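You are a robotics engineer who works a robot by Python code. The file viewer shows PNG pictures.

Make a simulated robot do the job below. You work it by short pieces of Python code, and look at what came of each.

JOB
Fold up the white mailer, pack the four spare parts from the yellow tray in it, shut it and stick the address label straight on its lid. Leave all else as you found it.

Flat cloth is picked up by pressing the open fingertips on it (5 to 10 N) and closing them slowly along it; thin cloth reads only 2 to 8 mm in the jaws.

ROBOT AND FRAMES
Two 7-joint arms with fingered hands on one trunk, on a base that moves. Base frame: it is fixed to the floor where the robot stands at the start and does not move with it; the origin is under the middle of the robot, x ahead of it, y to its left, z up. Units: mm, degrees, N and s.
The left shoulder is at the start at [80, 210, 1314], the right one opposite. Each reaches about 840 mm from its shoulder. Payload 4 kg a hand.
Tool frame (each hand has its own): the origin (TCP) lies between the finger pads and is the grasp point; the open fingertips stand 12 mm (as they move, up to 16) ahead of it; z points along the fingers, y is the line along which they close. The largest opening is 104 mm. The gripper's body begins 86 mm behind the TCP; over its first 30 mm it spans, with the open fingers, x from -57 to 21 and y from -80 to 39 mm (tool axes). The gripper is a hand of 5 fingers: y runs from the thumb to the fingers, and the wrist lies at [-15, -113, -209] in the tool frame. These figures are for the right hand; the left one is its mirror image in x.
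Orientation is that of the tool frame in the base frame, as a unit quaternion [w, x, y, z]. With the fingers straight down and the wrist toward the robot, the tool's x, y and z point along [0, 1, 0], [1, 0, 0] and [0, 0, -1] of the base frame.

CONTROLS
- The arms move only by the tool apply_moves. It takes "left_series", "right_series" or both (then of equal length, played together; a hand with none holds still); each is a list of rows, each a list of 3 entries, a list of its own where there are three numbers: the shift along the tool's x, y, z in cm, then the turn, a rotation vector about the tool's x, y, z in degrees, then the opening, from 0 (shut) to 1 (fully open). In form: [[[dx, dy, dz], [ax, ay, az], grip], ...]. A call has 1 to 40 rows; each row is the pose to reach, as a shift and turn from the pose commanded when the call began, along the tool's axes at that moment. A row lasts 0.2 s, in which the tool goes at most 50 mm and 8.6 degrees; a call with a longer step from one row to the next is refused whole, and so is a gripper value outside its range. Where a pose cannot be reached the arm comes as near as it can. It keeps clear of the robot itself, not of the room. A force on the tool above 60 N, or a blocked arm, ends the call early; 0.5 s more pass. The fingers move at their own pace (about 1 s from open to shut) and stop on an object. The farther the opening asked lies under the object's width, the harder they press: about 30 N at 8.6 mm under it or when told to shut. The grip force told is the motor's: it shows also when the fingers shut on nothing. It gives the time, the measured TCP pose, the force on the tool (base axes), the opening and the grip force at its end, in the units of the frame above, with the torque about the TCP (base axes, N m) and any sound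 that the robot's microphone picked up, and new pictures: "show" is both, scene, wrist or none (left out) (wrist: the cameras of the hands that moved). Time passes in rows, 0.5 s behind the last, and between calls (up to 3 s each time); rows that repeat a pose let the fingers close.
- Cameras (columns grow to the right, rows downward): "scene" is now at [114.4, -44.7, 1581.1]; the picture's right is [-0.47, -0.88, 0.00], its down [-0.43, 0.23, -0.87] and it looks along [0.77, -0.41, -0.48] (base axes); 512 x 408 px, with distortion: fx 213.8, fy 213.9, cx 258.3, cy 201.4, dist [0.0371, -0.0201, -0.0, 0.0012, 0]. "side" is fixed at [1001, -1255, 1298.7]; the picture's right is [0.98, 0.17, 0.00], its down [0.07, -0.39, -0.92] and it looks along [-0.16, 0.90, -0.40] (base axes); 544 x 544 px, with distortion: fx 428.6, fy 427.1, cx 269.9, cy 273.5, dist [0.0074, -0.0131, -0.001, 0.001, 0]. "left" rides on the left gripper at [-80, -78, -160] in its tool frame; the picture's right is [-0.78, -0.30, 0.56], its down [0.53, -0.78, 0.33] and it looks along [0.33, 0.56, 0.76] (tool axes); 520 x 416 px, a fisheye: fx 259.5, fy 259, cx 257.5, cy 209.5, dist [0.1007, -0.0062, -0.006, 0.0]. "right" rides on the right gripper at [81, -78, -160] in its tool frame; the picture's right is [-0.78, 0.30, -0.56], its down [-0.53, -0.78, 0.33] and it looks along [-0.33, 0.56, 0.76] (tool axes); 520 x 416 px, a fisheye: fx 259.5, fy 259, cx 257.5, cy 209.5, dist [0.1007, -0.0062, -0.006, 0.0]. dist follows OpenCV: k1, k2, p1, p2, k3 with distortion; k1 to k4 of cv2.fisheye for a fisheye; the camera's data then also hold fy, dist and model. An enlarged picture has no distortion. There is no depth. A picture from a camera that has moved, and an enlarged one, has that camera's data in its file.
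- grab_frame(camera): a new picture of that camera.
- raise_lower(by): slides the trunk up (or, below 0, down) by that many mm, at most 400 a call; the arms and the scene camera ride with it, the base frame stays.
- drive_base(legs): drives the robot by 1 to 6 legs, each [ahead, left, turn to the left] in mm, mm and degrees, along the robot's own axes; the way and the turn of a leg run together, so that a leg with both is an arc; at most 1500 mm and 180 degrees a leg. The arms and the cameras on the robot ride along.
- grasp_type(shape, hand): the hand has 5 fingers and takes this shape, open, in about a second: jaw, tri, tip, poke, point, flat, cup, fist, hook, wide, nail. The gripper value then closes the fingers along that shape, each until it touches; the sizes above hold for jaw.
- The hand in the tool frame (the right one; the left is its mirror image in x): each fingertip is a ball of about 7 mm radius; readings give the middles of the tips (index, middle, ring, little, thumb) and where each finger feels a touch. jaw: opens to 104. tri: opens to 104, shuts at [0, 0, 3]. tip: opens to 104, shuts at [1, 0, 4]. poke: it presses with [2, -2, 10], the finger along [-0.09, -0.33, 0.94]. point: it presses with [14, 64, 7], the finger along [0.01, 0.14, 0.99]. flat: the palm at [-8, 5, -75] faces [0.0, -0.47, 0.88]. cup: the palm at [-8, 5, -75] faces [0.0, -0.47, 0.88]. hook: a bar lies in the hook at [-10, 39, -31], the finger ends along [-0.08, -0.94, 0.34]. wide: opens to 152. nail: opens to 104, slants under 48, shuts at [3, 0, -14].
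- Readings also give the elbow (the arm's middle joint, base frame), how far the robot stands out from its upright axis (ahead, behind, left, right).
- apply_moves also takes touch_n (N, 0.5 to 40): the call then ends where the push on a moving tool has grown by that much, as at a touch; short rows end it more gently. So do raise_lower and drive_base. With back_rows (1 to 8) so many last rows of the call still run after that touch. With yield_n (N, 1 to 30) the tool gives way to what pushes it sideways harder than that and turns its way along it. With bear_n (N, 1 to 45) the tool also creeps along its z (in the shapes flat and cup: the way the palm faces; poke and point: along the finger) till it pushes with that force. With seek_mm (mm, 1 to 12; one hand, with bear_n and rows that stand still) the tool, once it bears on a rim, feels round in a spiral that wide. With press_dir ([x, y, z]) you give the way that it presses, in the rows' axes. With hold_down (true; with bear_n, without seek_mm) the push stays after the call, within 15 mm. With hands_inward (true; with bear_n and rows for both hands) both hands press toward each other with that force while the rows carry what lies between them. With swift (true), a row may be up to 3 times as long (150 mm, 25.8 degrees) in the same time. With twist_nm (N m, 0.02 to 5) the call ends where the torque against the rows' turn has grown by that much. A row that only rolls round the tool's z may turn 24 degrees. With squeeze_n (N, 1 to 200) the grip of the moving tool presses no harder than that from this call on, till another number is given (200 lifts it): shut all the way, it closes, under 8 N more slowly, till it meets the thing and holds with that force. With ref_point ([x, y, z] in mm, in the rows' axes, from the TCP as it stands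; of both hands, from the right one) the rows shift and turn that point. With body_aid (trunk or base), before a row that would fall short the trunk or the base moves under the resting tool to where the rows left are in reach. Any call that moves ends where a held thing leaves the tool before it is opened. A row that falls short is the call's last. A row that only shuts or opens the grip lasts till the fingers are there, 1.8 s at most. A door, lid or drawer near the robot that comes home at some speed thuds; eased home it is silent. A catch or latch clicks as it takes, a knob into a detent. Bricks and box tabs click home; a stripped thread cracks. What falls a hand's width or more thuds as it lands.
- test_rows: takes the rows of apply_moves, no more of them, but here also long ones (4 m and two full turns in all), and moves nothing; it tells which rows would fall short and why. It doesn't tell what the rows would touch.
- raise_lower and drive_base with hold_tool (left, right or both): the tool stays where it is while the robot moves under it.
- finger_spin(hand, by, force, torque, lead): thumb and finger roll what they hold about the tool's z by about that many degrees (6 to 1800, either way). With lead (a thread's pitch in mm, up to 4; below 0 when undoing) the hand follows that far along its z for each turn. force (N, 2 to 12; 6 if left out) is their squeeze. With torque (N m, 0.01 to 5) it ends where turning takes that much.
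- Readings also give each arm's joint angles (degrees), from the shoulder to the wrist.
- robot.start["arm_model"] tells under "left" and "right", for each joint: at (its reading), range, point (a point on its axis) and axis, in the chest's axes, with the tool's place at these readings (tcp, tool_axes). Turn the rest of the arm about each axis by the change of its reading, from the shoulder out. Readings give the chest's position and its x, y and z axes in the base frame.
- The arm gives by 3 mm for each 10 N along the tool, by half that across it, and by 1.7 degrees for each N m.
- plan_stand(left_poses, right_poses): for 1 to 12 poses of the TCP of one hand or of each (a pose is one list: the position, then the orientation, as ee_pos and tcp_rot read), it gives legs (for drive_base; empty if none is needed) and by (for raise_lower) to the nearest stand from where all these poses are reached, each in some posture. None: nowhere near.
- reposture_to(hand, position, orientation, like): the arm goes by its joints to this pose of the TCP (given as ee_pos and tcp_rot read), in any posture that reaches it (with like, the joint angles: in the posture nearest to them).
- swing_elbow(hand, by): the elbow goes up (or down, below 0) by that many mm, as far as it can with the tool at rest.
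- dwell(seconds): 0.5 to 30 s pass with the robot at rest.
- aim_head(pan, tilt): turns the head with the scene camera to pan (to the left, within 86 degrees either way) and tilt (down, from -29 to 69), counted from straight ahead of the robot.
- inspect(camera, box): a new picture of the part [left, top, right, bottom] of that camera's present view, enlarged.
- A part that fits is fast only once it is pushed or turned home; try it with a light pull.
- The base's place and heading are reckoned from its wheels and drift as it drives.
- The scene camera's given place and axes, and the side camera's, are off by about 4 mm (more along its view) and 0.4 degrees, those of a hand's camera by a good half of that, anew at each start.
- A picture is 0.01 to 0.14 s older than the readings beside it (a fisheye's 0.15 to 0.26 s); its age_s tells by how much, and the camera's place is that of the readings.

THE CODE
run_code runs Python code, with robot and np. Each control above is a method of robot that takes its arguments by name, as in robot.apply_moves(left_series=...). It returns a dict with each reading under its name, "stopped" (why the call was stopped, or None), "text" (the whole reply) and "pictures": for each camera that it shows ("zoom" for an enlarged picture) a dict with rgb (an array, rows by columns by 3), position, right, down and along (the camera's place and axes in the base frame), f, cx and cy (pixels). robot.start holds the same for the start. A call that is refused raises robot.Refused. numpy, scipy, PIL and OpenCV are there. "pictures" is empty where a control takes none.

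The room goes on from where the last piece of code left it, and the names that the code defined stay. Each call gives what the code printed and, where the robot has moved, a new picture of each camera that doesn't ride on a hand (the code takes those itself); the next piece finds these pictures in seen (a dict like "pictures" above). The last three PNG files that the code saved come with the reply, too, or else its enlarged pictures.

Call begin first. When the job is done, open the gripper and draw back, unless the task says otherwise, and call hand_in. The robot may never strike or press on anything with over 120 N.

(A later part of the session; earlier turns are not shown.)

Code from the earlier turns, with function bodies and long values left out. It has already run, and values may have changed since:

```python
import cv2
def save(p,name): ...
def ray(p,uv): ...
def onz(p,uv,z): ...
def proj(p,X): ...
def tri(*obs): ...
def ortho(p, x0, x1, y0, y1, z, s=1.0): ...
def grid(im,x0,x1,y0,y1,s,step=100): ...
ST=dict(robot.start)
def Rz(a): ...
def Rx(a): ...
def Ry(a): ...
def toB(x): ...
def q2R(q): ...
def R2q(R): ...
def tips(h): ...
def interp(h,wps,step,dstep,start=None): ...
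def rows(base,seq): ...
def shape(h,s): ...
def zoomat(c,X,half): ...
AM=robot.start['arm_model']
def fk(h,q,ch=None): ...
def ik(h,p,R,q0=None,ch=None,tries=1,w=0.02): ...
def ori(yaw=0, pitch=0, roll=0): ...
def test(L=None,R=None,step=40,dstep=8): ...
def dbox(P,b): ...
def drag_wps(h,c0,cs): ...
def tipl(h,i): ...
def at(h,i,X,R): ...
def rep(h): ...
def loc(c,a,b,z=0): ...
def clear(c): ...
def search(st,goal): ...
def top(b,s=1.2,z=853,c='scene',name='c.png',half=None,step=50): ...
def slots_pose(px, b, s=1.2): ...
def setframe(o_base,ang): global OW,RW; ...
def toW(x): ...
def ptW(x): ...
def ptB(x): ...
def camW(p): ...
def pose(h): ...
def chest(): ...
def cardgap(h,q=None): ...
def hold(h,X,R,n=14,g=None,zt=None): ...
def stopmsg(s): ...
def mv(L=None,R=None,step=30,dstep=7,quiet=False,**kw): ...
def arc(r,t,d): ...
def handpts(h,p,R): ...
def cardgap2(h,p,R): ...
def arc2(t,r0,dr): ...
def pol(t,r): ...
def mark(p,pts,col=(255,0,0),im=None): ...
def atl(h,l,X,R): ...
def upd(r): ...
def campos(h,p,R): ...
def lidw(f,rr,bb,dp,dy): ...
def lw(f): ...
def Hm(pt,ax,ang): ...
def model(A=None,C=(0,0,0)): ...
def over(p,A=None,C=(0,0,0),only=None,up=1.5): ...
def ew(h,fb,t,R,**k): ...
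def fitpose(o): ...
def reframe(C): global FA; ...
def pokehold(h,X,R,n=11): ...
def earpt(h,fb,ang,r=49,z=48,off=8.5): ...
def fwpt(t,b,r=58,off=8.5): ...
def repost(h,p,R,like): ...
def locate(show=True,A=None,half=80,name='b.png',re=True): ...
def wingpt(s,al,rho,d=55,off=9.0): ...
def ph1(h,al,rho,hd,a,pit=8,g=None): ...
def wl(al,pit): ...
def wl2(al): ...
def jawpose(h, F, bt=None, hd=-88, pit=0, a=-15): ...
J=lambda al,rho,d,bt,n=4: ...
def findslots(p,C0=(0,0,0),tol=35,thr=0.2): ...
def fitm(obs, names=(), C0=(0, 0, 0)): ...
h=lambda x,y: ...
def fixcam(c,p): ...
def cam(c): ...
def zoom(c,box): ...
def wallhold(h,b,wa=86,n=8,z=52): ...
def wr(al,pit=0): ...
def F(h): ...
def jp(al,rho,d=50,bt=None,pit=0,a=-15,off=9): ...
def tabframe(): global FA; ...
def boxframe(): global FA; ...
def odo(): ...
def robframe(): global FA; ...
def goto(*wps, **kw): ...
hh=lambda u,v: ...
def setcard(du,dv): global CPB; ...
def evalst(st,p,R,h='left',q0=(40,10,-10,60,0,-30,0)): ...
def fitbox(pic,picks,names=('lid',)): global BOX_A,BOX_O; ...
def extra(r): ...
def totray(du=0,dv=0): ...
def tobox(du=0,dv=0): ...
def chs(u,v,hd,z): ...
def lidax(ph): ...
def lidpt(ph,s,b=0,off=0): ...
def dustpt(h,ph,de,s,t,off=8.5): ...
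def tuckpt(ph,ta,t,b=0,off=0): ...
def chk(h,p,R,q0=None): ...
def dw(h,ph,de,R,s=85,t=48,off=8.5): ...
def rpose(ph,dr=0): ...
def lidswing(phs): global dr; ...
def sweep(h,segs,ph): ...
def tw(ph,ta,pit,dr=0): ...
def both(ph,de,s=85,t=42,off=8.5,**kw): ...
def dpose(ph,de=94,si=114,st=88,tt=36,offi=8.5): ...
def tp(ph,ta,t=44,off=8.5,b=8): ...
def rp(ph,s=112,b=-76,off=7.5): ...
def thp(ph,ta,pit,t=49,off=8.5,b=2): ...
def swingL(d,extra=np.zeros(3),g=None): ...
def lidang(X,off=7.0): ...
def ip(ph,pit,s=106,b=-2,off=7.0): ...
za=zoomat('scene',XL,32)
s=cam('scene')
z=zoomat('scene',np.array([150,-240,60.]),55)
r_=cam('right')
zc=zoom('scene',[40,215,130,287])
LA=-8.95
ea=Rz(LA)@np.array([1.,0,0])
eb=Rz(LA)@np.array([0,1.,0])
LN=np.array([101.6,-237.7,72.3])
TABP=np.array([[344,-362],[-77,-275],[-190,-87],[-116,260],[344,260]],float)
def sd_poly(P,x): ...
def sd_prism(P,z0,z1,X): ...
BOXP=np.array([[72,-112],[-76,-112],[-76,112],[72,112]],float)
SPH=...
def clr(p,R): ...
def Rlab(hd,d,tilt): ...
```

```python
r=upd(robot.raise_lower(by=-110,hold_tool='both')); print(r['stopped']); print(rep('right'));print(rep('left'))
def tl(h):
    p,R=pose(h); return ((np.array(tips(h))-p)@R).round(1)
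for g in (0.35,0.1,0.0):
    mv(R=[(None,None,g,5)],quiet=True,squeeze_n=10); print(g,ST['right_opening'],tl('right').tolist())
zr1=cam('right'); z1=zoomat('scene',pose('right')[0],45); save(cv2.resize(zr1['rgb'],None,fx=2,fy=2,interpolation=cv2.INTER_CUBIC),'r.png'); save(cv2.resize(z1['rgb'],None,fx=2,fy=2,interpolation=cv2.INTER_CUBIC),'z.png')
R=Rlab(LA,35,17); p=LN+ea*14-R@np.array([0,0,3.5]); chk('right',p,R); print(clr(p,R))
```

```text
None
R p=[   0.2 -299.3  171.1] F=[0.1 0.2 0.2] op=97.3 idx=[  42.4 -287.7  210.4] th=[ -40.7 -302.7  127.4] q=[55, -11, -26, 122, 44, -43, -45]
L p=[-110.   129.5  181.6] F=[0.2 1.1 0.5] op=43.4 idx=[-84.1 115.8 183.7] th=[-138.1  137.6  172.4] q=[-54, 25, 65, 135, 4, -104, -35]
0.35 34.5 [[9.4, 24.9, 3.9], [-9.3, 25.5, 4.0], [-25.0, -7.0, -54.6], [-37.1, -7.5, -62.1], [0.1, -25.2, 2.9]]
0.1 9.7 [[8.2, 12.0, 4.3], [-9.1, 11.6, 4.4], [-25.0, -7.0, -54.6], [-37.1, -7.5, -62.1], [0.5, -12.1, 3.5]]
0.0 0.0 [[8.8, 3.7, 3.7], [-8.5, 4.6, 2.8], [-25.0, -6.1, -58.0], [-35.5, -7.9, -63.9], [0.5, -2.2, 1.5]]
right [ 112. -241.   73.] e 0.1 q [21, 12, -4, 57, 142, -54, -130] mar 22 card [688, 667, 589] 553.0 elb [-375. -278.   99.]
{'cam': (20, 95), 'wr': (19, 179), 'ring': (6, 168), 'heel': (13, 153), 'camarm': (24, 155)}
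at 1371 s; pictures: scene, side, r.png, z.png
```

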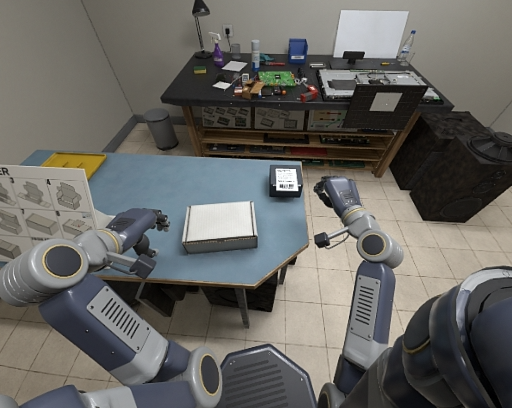

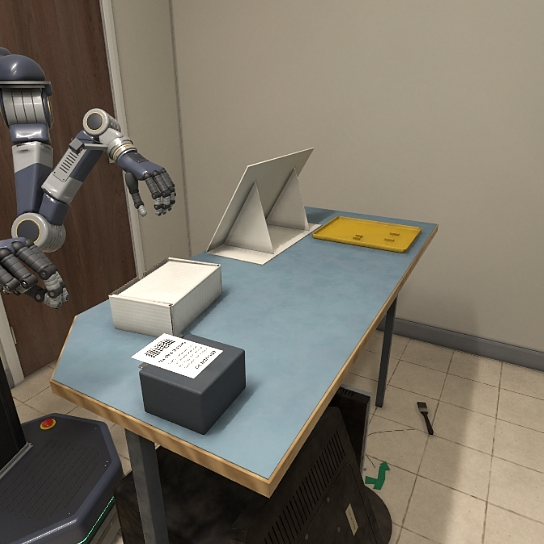

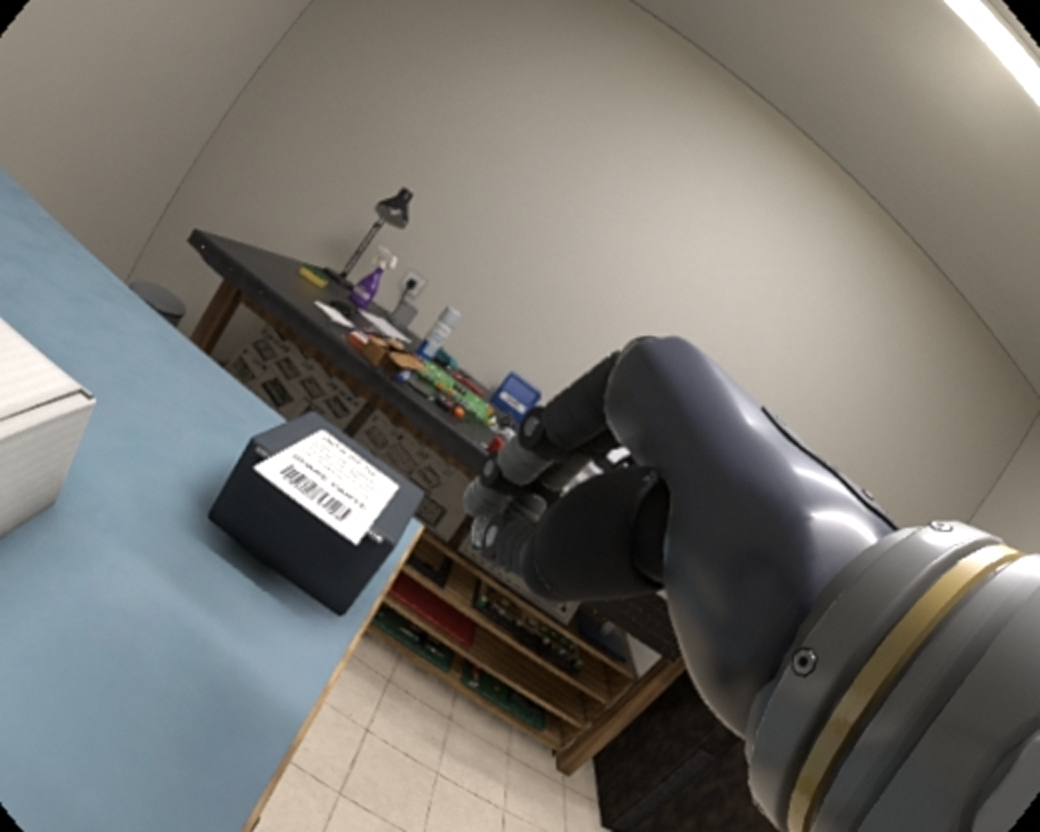

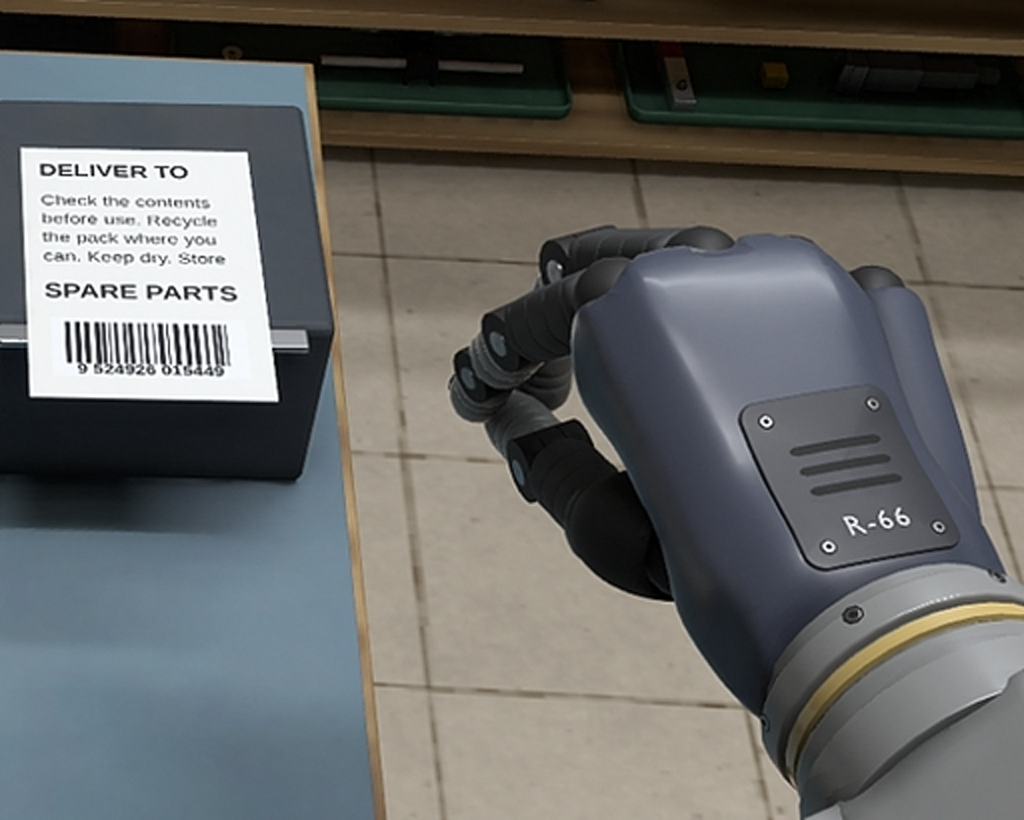

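```python
RG=Rlab(LA,35,17); PG=LN+ea*14-RG@np.array([0,0,3.5]); ez=RG[:,2]*[1,1,0]; ez/=np.linalg.norm(ez)
P0=PG-ea*38
mv(R=[(P0+[0,0,60],RG,0.32,1)],step=20,dstep=5)
mv(R=[(P0,RG,0.32,1)],step=6,touch_n=4)
print(clr(*pose('right')), ST['right_elbow'] if 'right_elbow' in ST else '')
zr1=zoomat('right',LN+ea*10,90); z1=zoomat('scene',LN,45); zs=zoom('side',[60,290,220,450])
for p,n in((zr1,'r'),(z1,'z'),(zs,'sd')): save(cv2.resize(p['rgb'],None,fx=2,fy=2,interpolation=cv2.INTER_CUBIC),n+'.png')
```

```text
R p=[  74.8 -236.1  132.7] F=[-1.4  0.1 -0.9] op=30.6 idx=[  81.1 -226.8  155. ] th=[  70.6 -234.5  109.3] q=[50, 2, -32, 80, 135, -46, -119] err=0.7/0.2
R p=[  75.9 -235.7   73.6] F=[-0.4  0.3 -0.4] op=30.6 idx=[  82.2 -226.4   95.9] th=[  71.7 -234.1   50.2] q=[47, 4, -31, 66, 144, -53, -130] err=1.1/0.2
{'cam': (23, 96), 'wr': (31, 180), 'ring': (8, 163), 'heel': (14, 147), 'camarm': (38, 155)} [122.3, -699.4, 947.5]
at 1376 s; pictures: scene, side, r.png, z.png, sd.png
```

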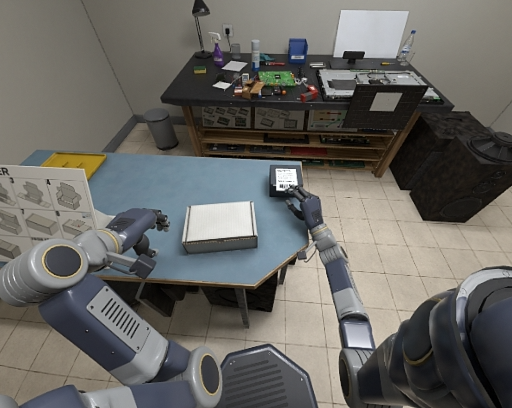

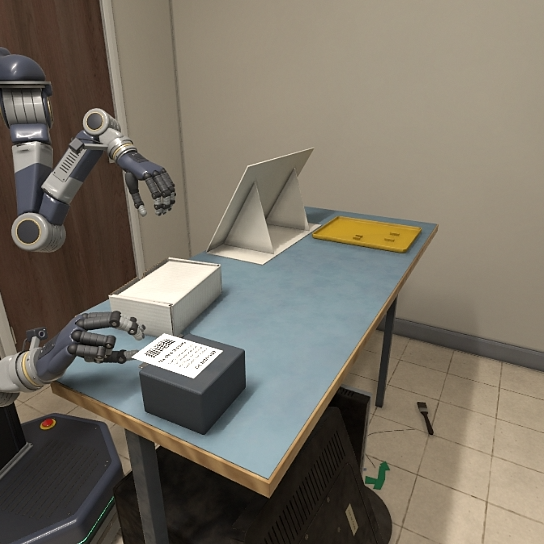

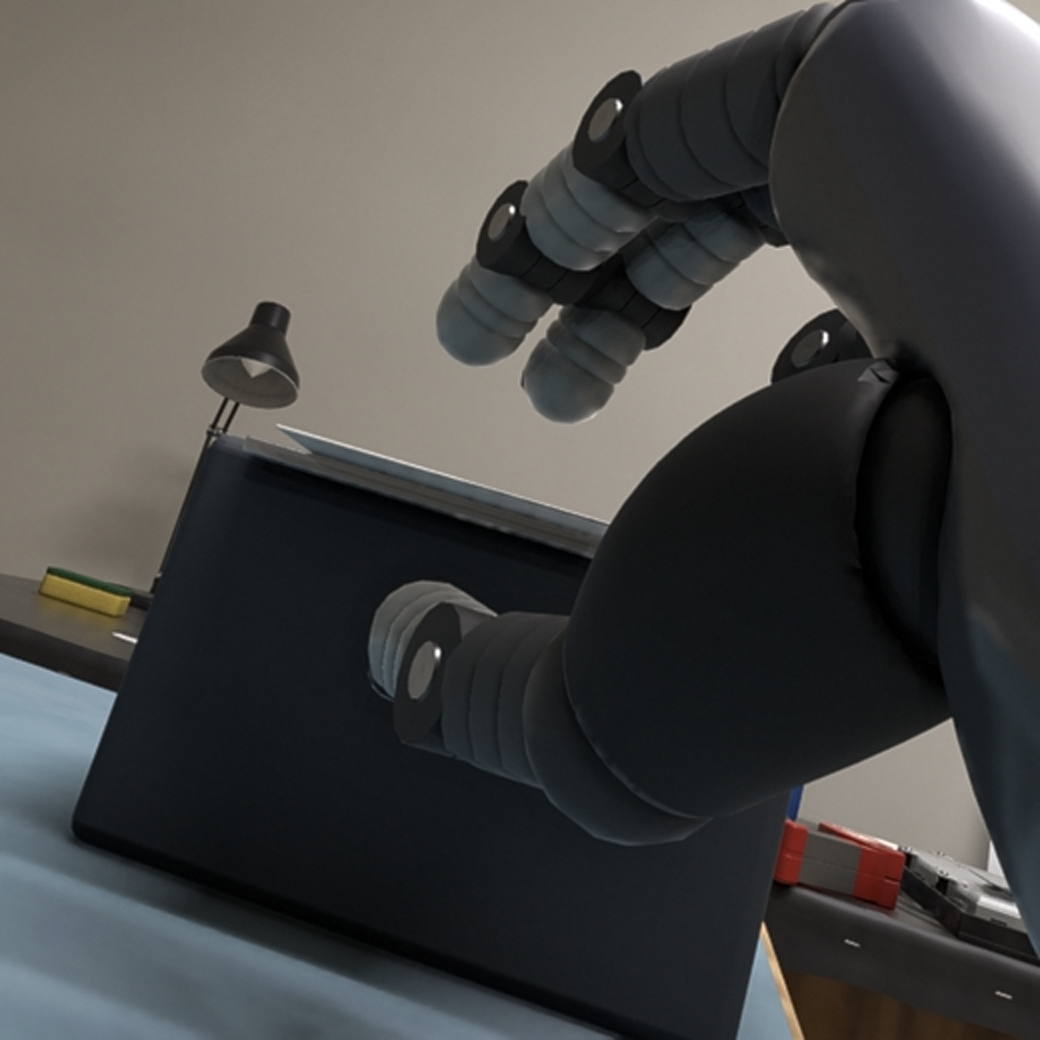

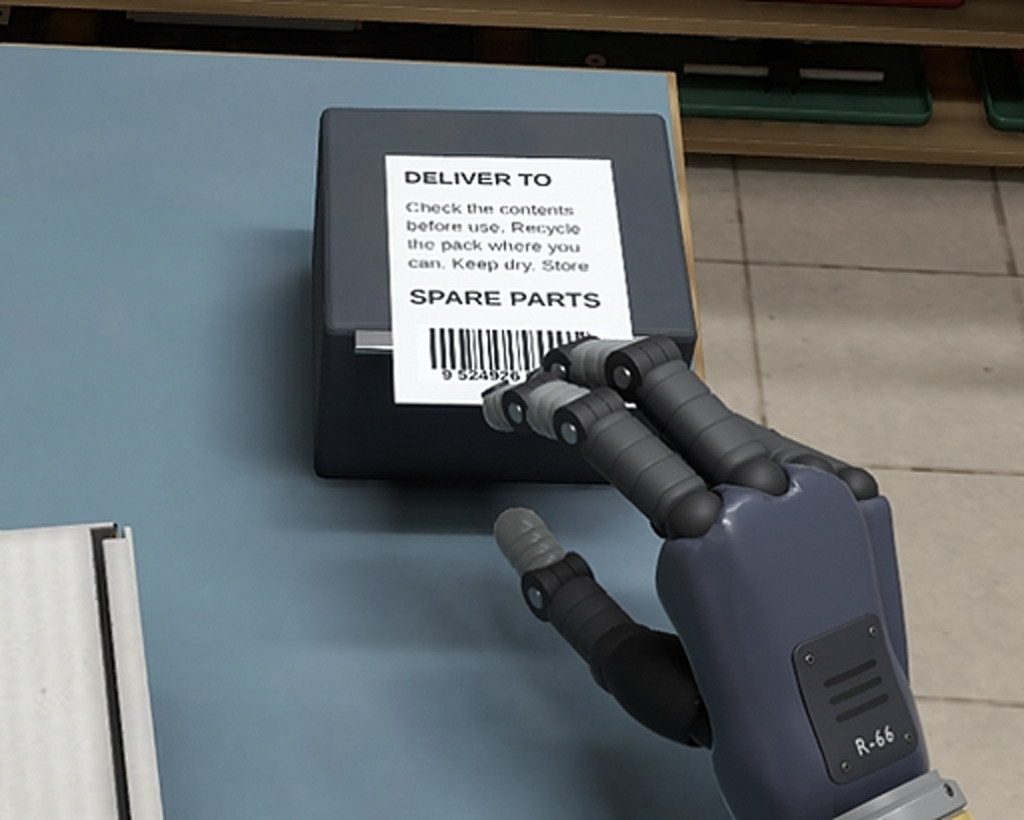

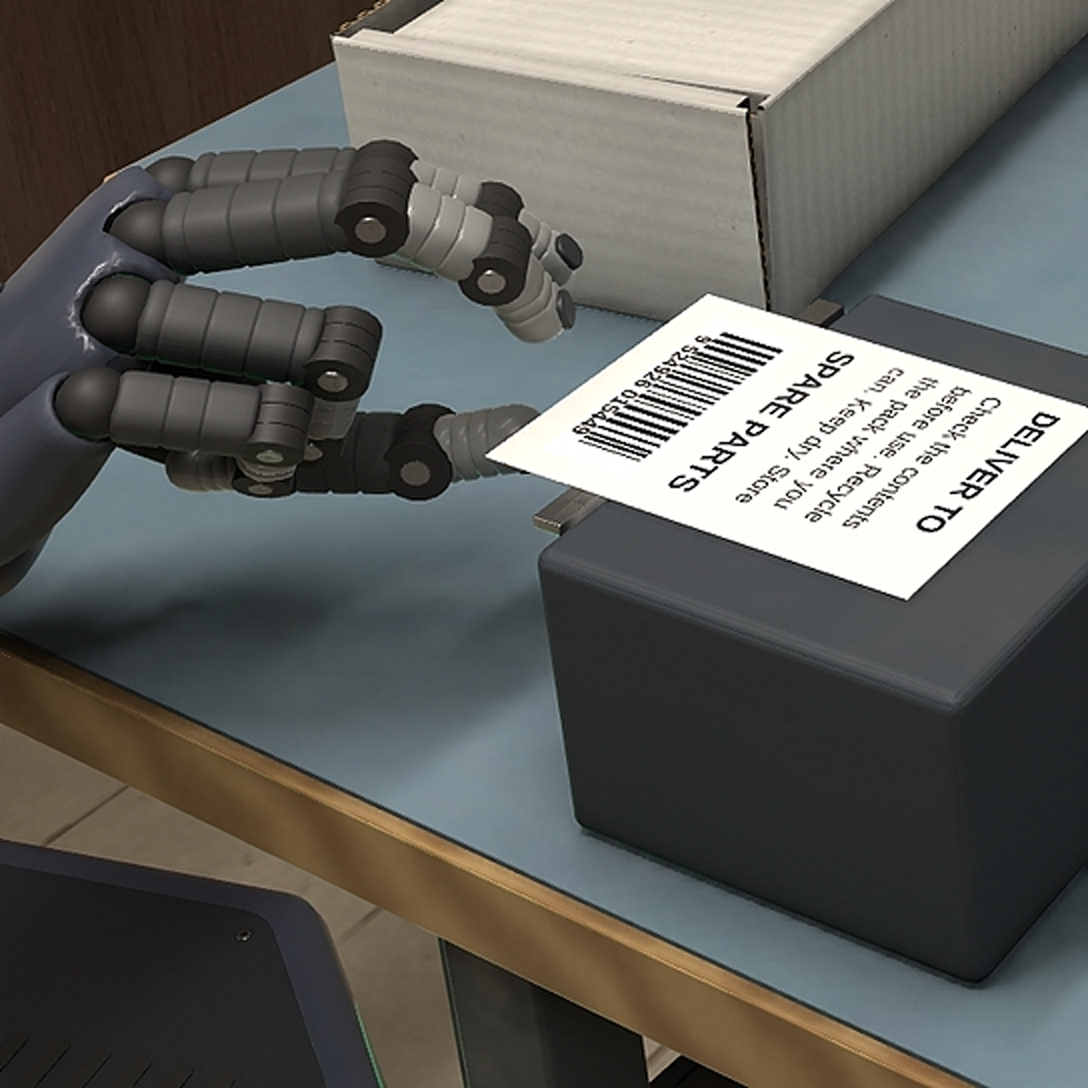

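```python
print(tri((z1,hh(394,403)),(zr1,hh(277,427))))
print([onz(z1,hh(*uv),72.5).round(1) for uv in ((394,403),(386,155),(611,160))])
print('tip check', (proj(z1,np.array(tips('right'))[[0,4]])*2).round(), (proj(zr1,np.array(tips('right'))[[0,1,4]])*2).round())
PG=LN+ea*14-eb*13-RG@np.array([0,0,3.5])
mv(R=[(PG-ea*38,RG,0.25,1),(PG-ea*12,RG,0.25,1)],step=5,touch_n=2.5)
zr1=zoomat('right',LN+ea*10,70); z1=zoomat('scene',LN,40); zs=zoom('side',[90,310,190,410])
for p,n in((zr1,'r'),(z1,'z'),(zs,'sd')): save(cv2.resize(p['rgb'],None,fx=2,fy=2,interpolation=cv2.INTER_CUBIC),n+'.png')
```

```text
(array([ 109.8, -199.4,   71.4]), [1.5, 1.5])
[array([ 109.4, -200.6,   72.5]), array([ 224. , -219.3,   72.5]), array([ 211.4, -295.4,   72.5])]
tip check [[500. 407.]
 [517. 529.]] [[495. 299.]
 [589. 363.]
 [453. 619.]]
R p=[  97.9 -252.2   71.9] F=[-0.3 -0.3 -0.2] op=27.0 idx=[ 103.6 -243.3   92. ] th=[  93.7 -249.9   51.4] q=[44, 10, -30, 60, 148, -54, -131] err=1.4/0.3
at 1378 s; pictures: scene, side, r.png, z.png, sd.png
```

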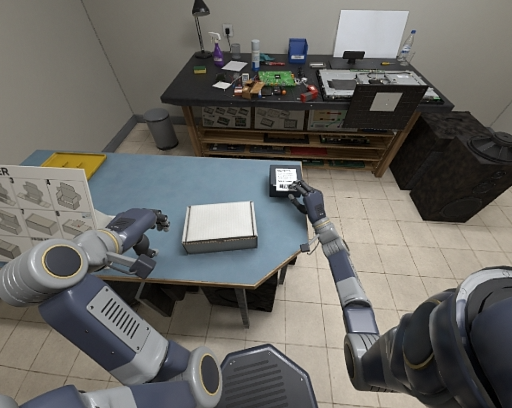

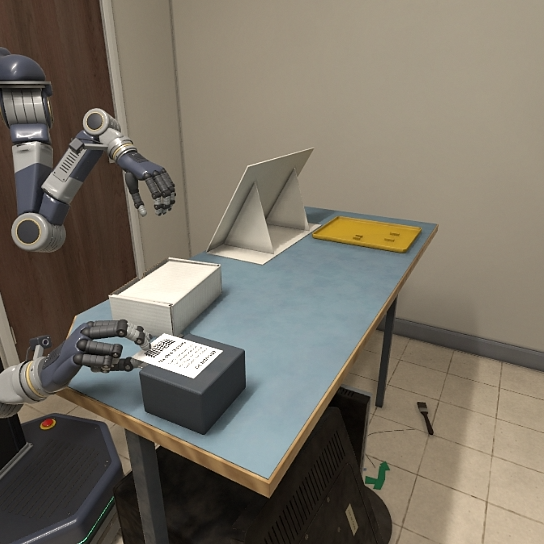

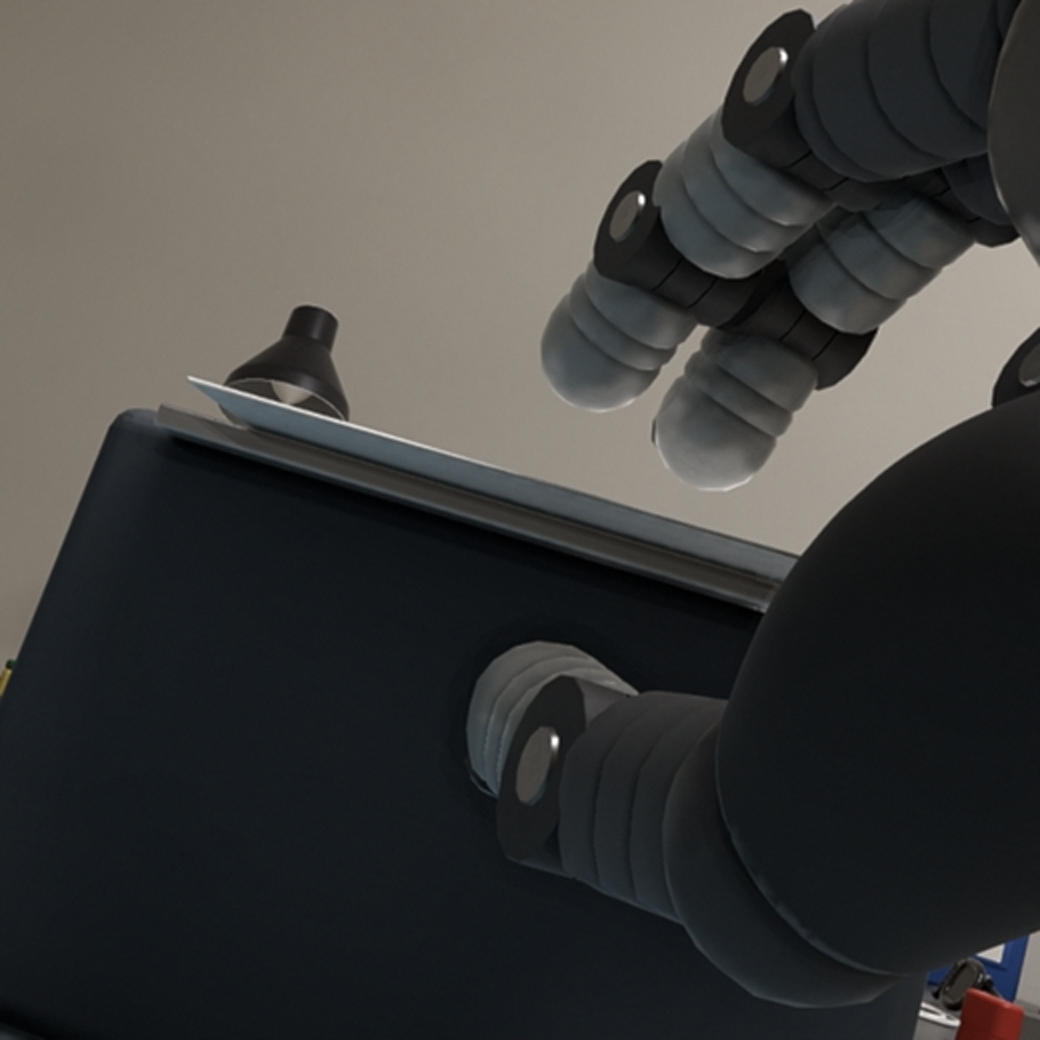

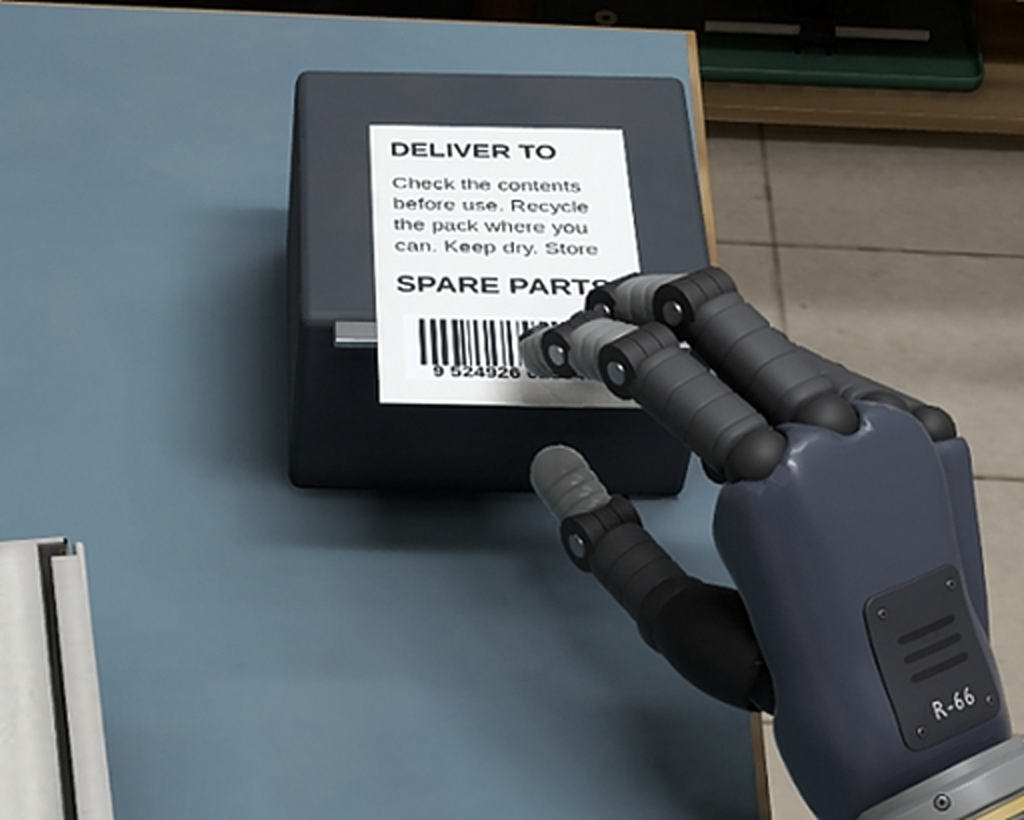

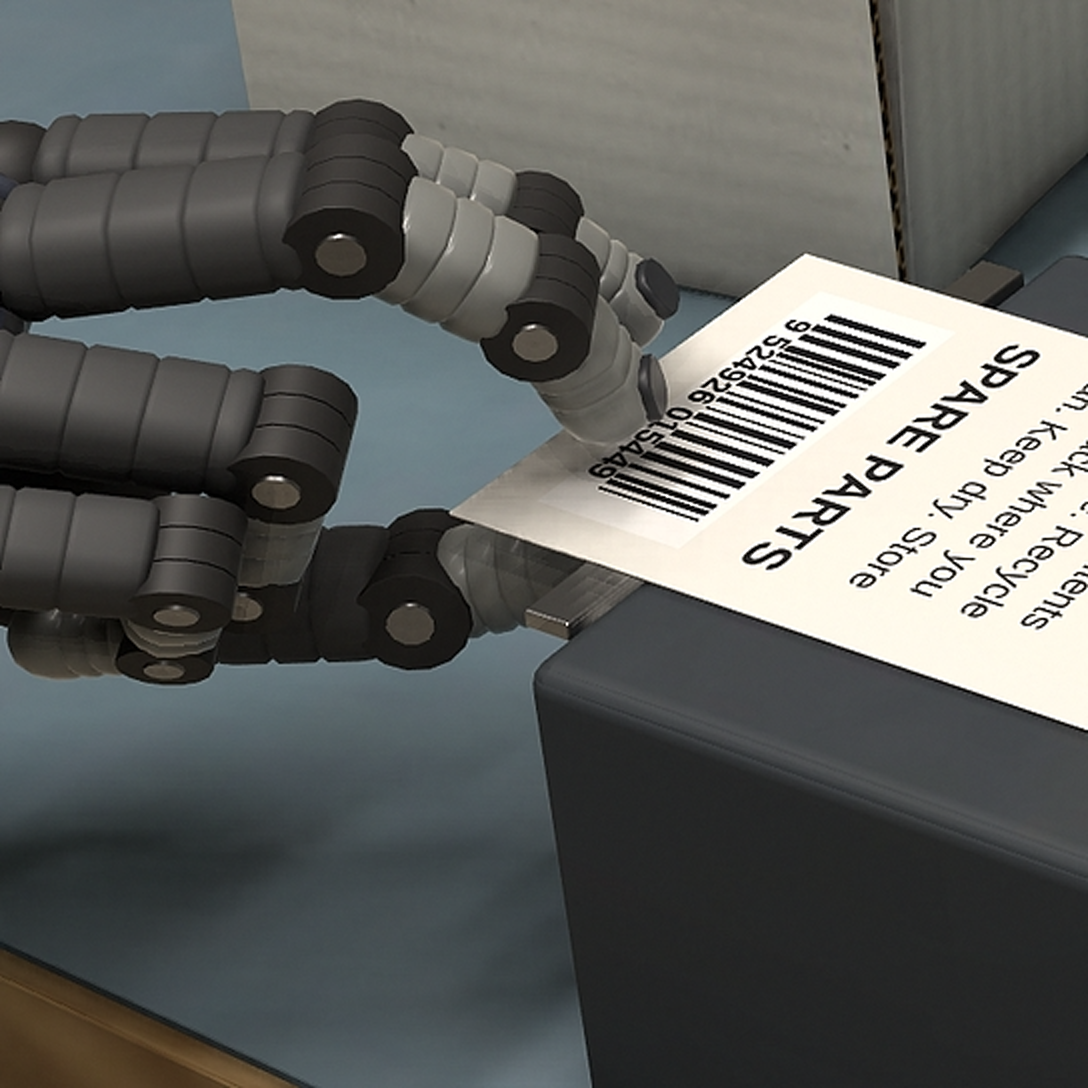

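```python
PG2=PG-ea*1.5+[0,0,4.0]
mv(R=[(PG2-ea*10,RG,0.25,1),(PG2,RG,0.25,3)],step=4,touch_n=2.5)
mv(R=[(PG2,RG,0.1,3),(PG2,RG,0.1,2)])
zr0=zoomat('right',LN+ea*10,70)
r=mv(R=[(PG2,RG,0.0,6),(PG2,RG,0.0,3)],squeeze_n=10)
print(tl('right').tolist()); print(r['text'][:1500])
zr1=zoomat('right',LN+ea*10,70); z1=zoomat('scene',LN,40); zs=zoom('side',[90,310,230,450])
for p,n in((zr1,'r'),(z1,'z'),(zs,'sd')): save(cv2.resize(p['rgb'],None,fx=2,fy=2,interpolation=cv2.INTER_CUBIC),n+'.png')
```

```text
R p=[ 108.9 -255.6   77.7] F=[0.6 0.1 0.5] op=27.0 idx=[ 114.9 -246.8   97.8] th=[ 104.6 -253.2   57.3] q=[43, 12, -30, 60, 148, -52, -130] err=1.7/0.4
R p=[ 109.6 -253.4   77.6] F=[ 0.7  0.2 -0.4] op=11.2 idx=[ 112.9 -245.2   88.2] th=[ 108.2 -252.    68.2] q=[42, 12, -30, 59, 149, -53, -131] err=1.0/0.2
  ex {'rT': 'IMT'}
R p=[ 108.8 -253.5   77. ] F=[-0.4 -0.5  0.2] op=4.9 idx=[ 108.8 -245.9   83.7] th=[ 109.2 -252.4   70.4] q=[42, 12, -30, 59, 149, -53, -132] err=0.6/0.3
[[7.9, 6.1, 1.8], [-8.9, 7.3, 3.3], [-25.1, -7.0, -65.2], [-36.9, -6.3, -69.4], [-0.3, -6.2, 2.4]]
t: 1383.3
left_ee_pos: [507.8, -366.9, 1031.2]
left_tcp_rot: [0.088, 0.85, 0.517, 0.056]
left_contact_force: [-0.3, -0.7, -0.2]
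left_mean force: [0.32, 0.2, 0.03]
left_ft_torque: [0.0, 0.03, -0.01]
left_opening: 43.4
left_gripper_force: 0.0
left_shape: jaw
left_fingertips: [[-6.5, 28.4, 3.9], [11.0, 29.1, 3.7], [27.7, 29.4, -0.5], [42.5, 31.7, -12.2], [0.4, -30.5, 2.9]]
left_joint angles: [-53.7, 25.2, 64.8, 134.6, 4.6, -104.0, -34.6]
left_elbow: [223.8, -385.9, 974.8]
right_ee_pos: [640.8, -786.4, 927.0]
right_tcp_rot: [0.334, 0.531, 0.58, 0.52]
right_contact_force: [-0.5, -0.4, 0.2]
right_mean force: [-0.13, 0.15, 0.74]
right_ft_torque: [-0.02, -0.05, 0.02]
right_opening: 4.9
right_gripper_force: 10.2
right_shape: tri
right_fingertips: [[7.9, 6.1, 1.8], [-8.9, 7.3, 3.3], [-25.1, -7.0, -65.2], [-36.9, -6.3, -69.4], [-0.3, -6.2, 2.4]]
right_touch: [[7.5, -0.1, 4.0], [-10.7, 3.3, 4.2], -, -, [0.5, -1.2, 0.3]]
right_joint angles: [42.5, 12.2, -29.9, 59.1, 149.1, -53.1, -131.5]
right_elbow: [148.7, -727.5, 952.9]
right joints allow a turn about the tool's z of: [30.0, -100.0]
trunk travel left (down, up): [-621.0, 219.0]
robot x, y, heading: [75.3, -468.1, -7.6]
stands out: [620.0, 270.0, 300.0, 379.0]
chest position: [77.7, -469.7, 1246.4]
chest axes: [[0.991, -0.1339, -0.0019], [0.1339, 0.991, 0.0005], [0.0018, -0.0008, 1.0]]
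head pan, tilt: [-12.0, 50.0]
stops so far: 1
at 1383 s; pictures: scene, side, r.png, z.png, sd.png
```

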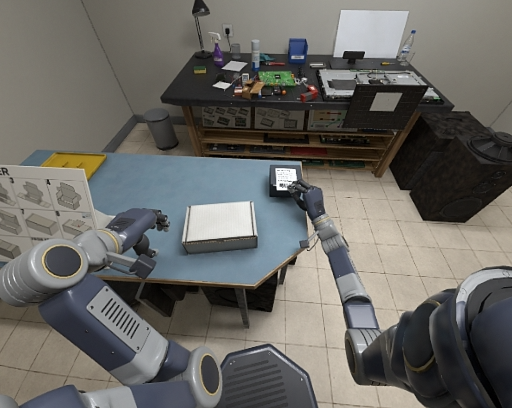

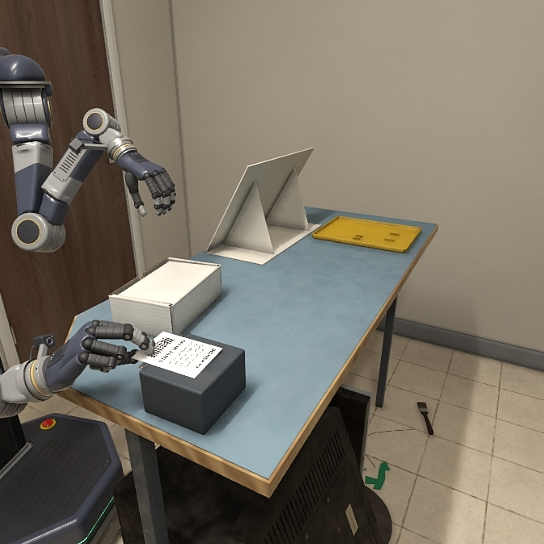

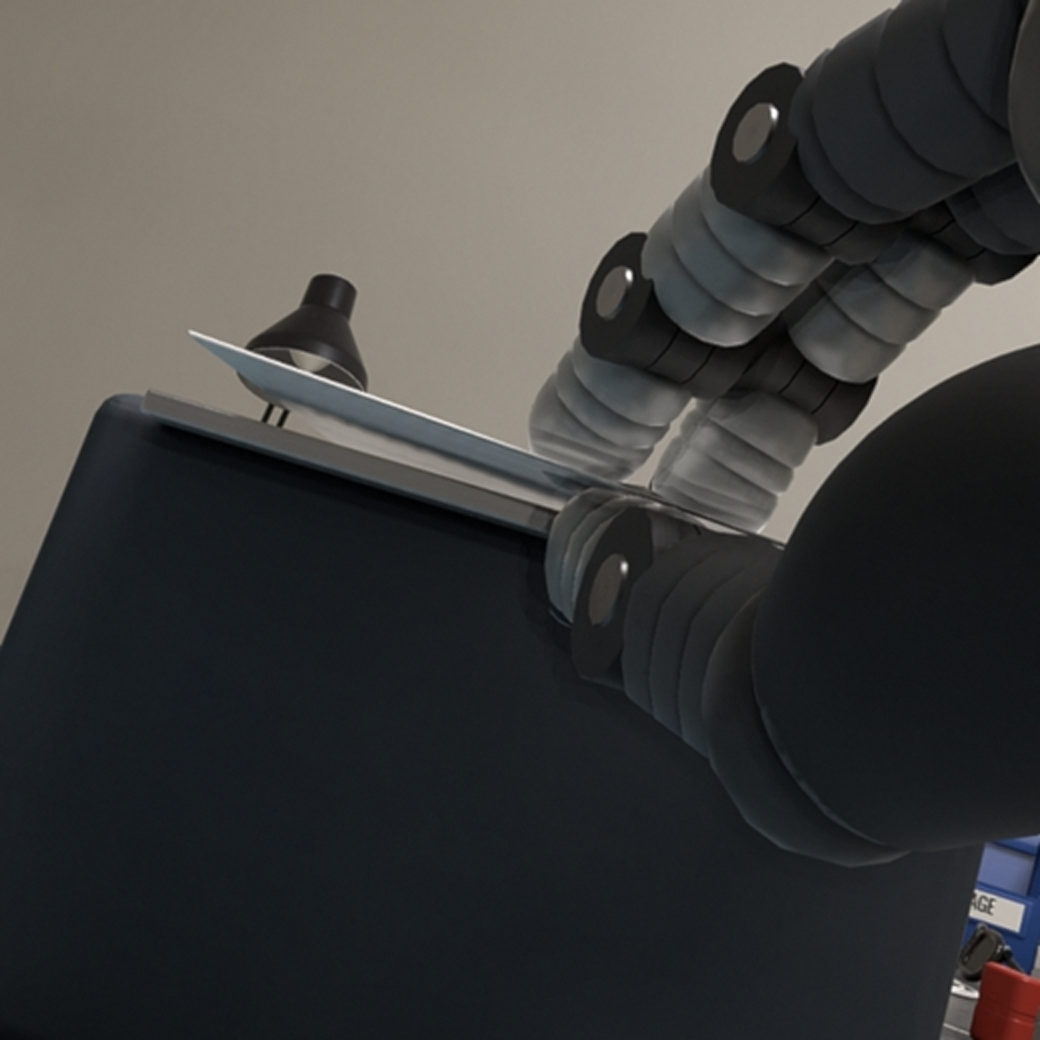

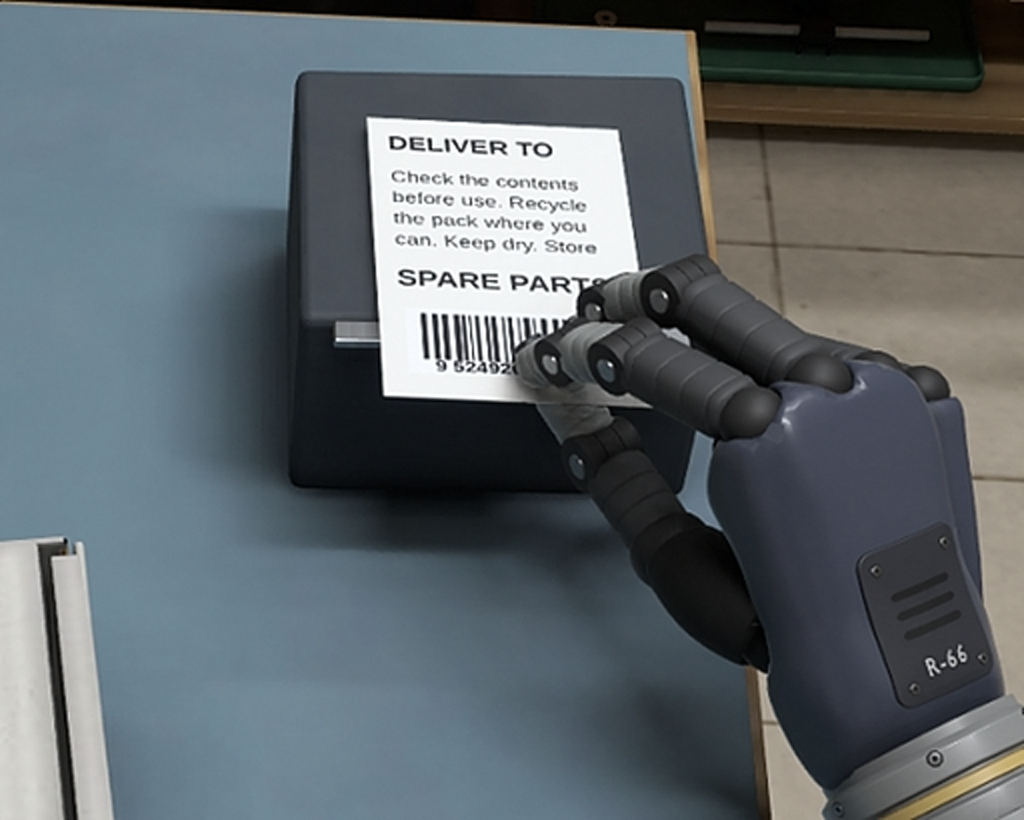

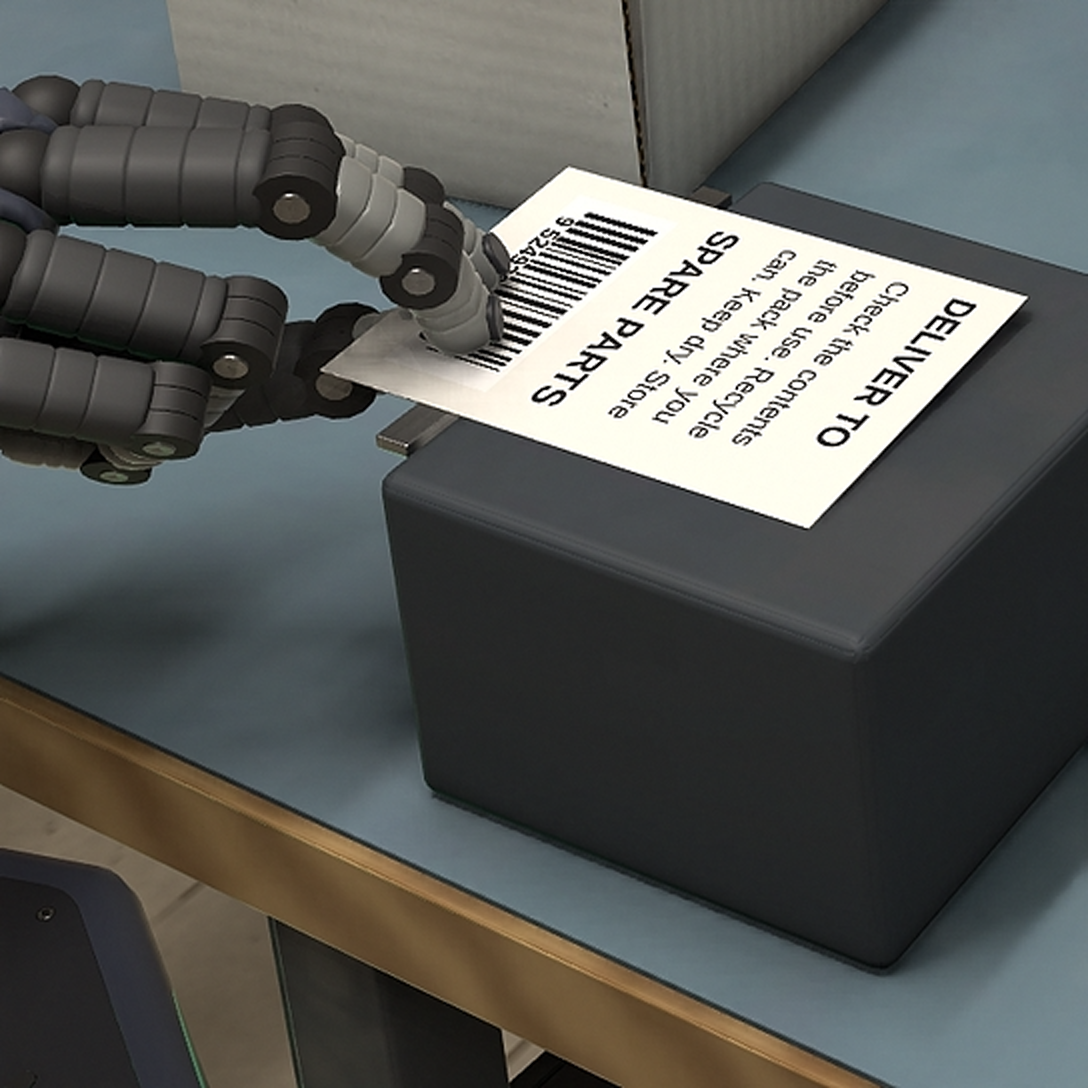

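```python
p,R=pose('right')
r=mv(R=[(p+[0,0,45]-ea*8,RG,0.0,12)],step=5)
print(tl('right').tolist(), ST['right_touch'])
zr1=zoomat('right',pose('right')[0]+ea*30,110); z1=zoomat('scene',pose('right')[0]+ea*30,40); zs=zoom('side',[90,290,230,430])
for p,n in((zr1,'r'),(z1,'z'),(zs,'sd')): save(cv2.resize(p['rgb'],None,fx=2,fy=2,interpolation=cv2.INTER_CUBIC),n+'.png')
```

```text
ex {'rT': 'IMT'}
R p=[ 100.2 -252.7  122.1] F=[-0.1 -0.  -0.2] op=4.7 idx=[ 101.5 -244.5  127.9] th=[ 100.3 -251.9  116.6] q=[50, 9, -35, 72, 142, -46, -123] err=0.8/0.2
[[7.8, 5.5, 3.4], [-8.7, 5.8, 2.9], [-25.1, -4.4, -64.5], [-36.9, -6.3, -69.4], [-0.2, -5.3, 1.7]] [[7.9, 0.5, 1.9], [-9.1, 0.7, 2.1], None, None, [1.2, 1.2, 1.7]]
at 1386 s; pictures: scene, side, r.png, z.png, sd.png
```

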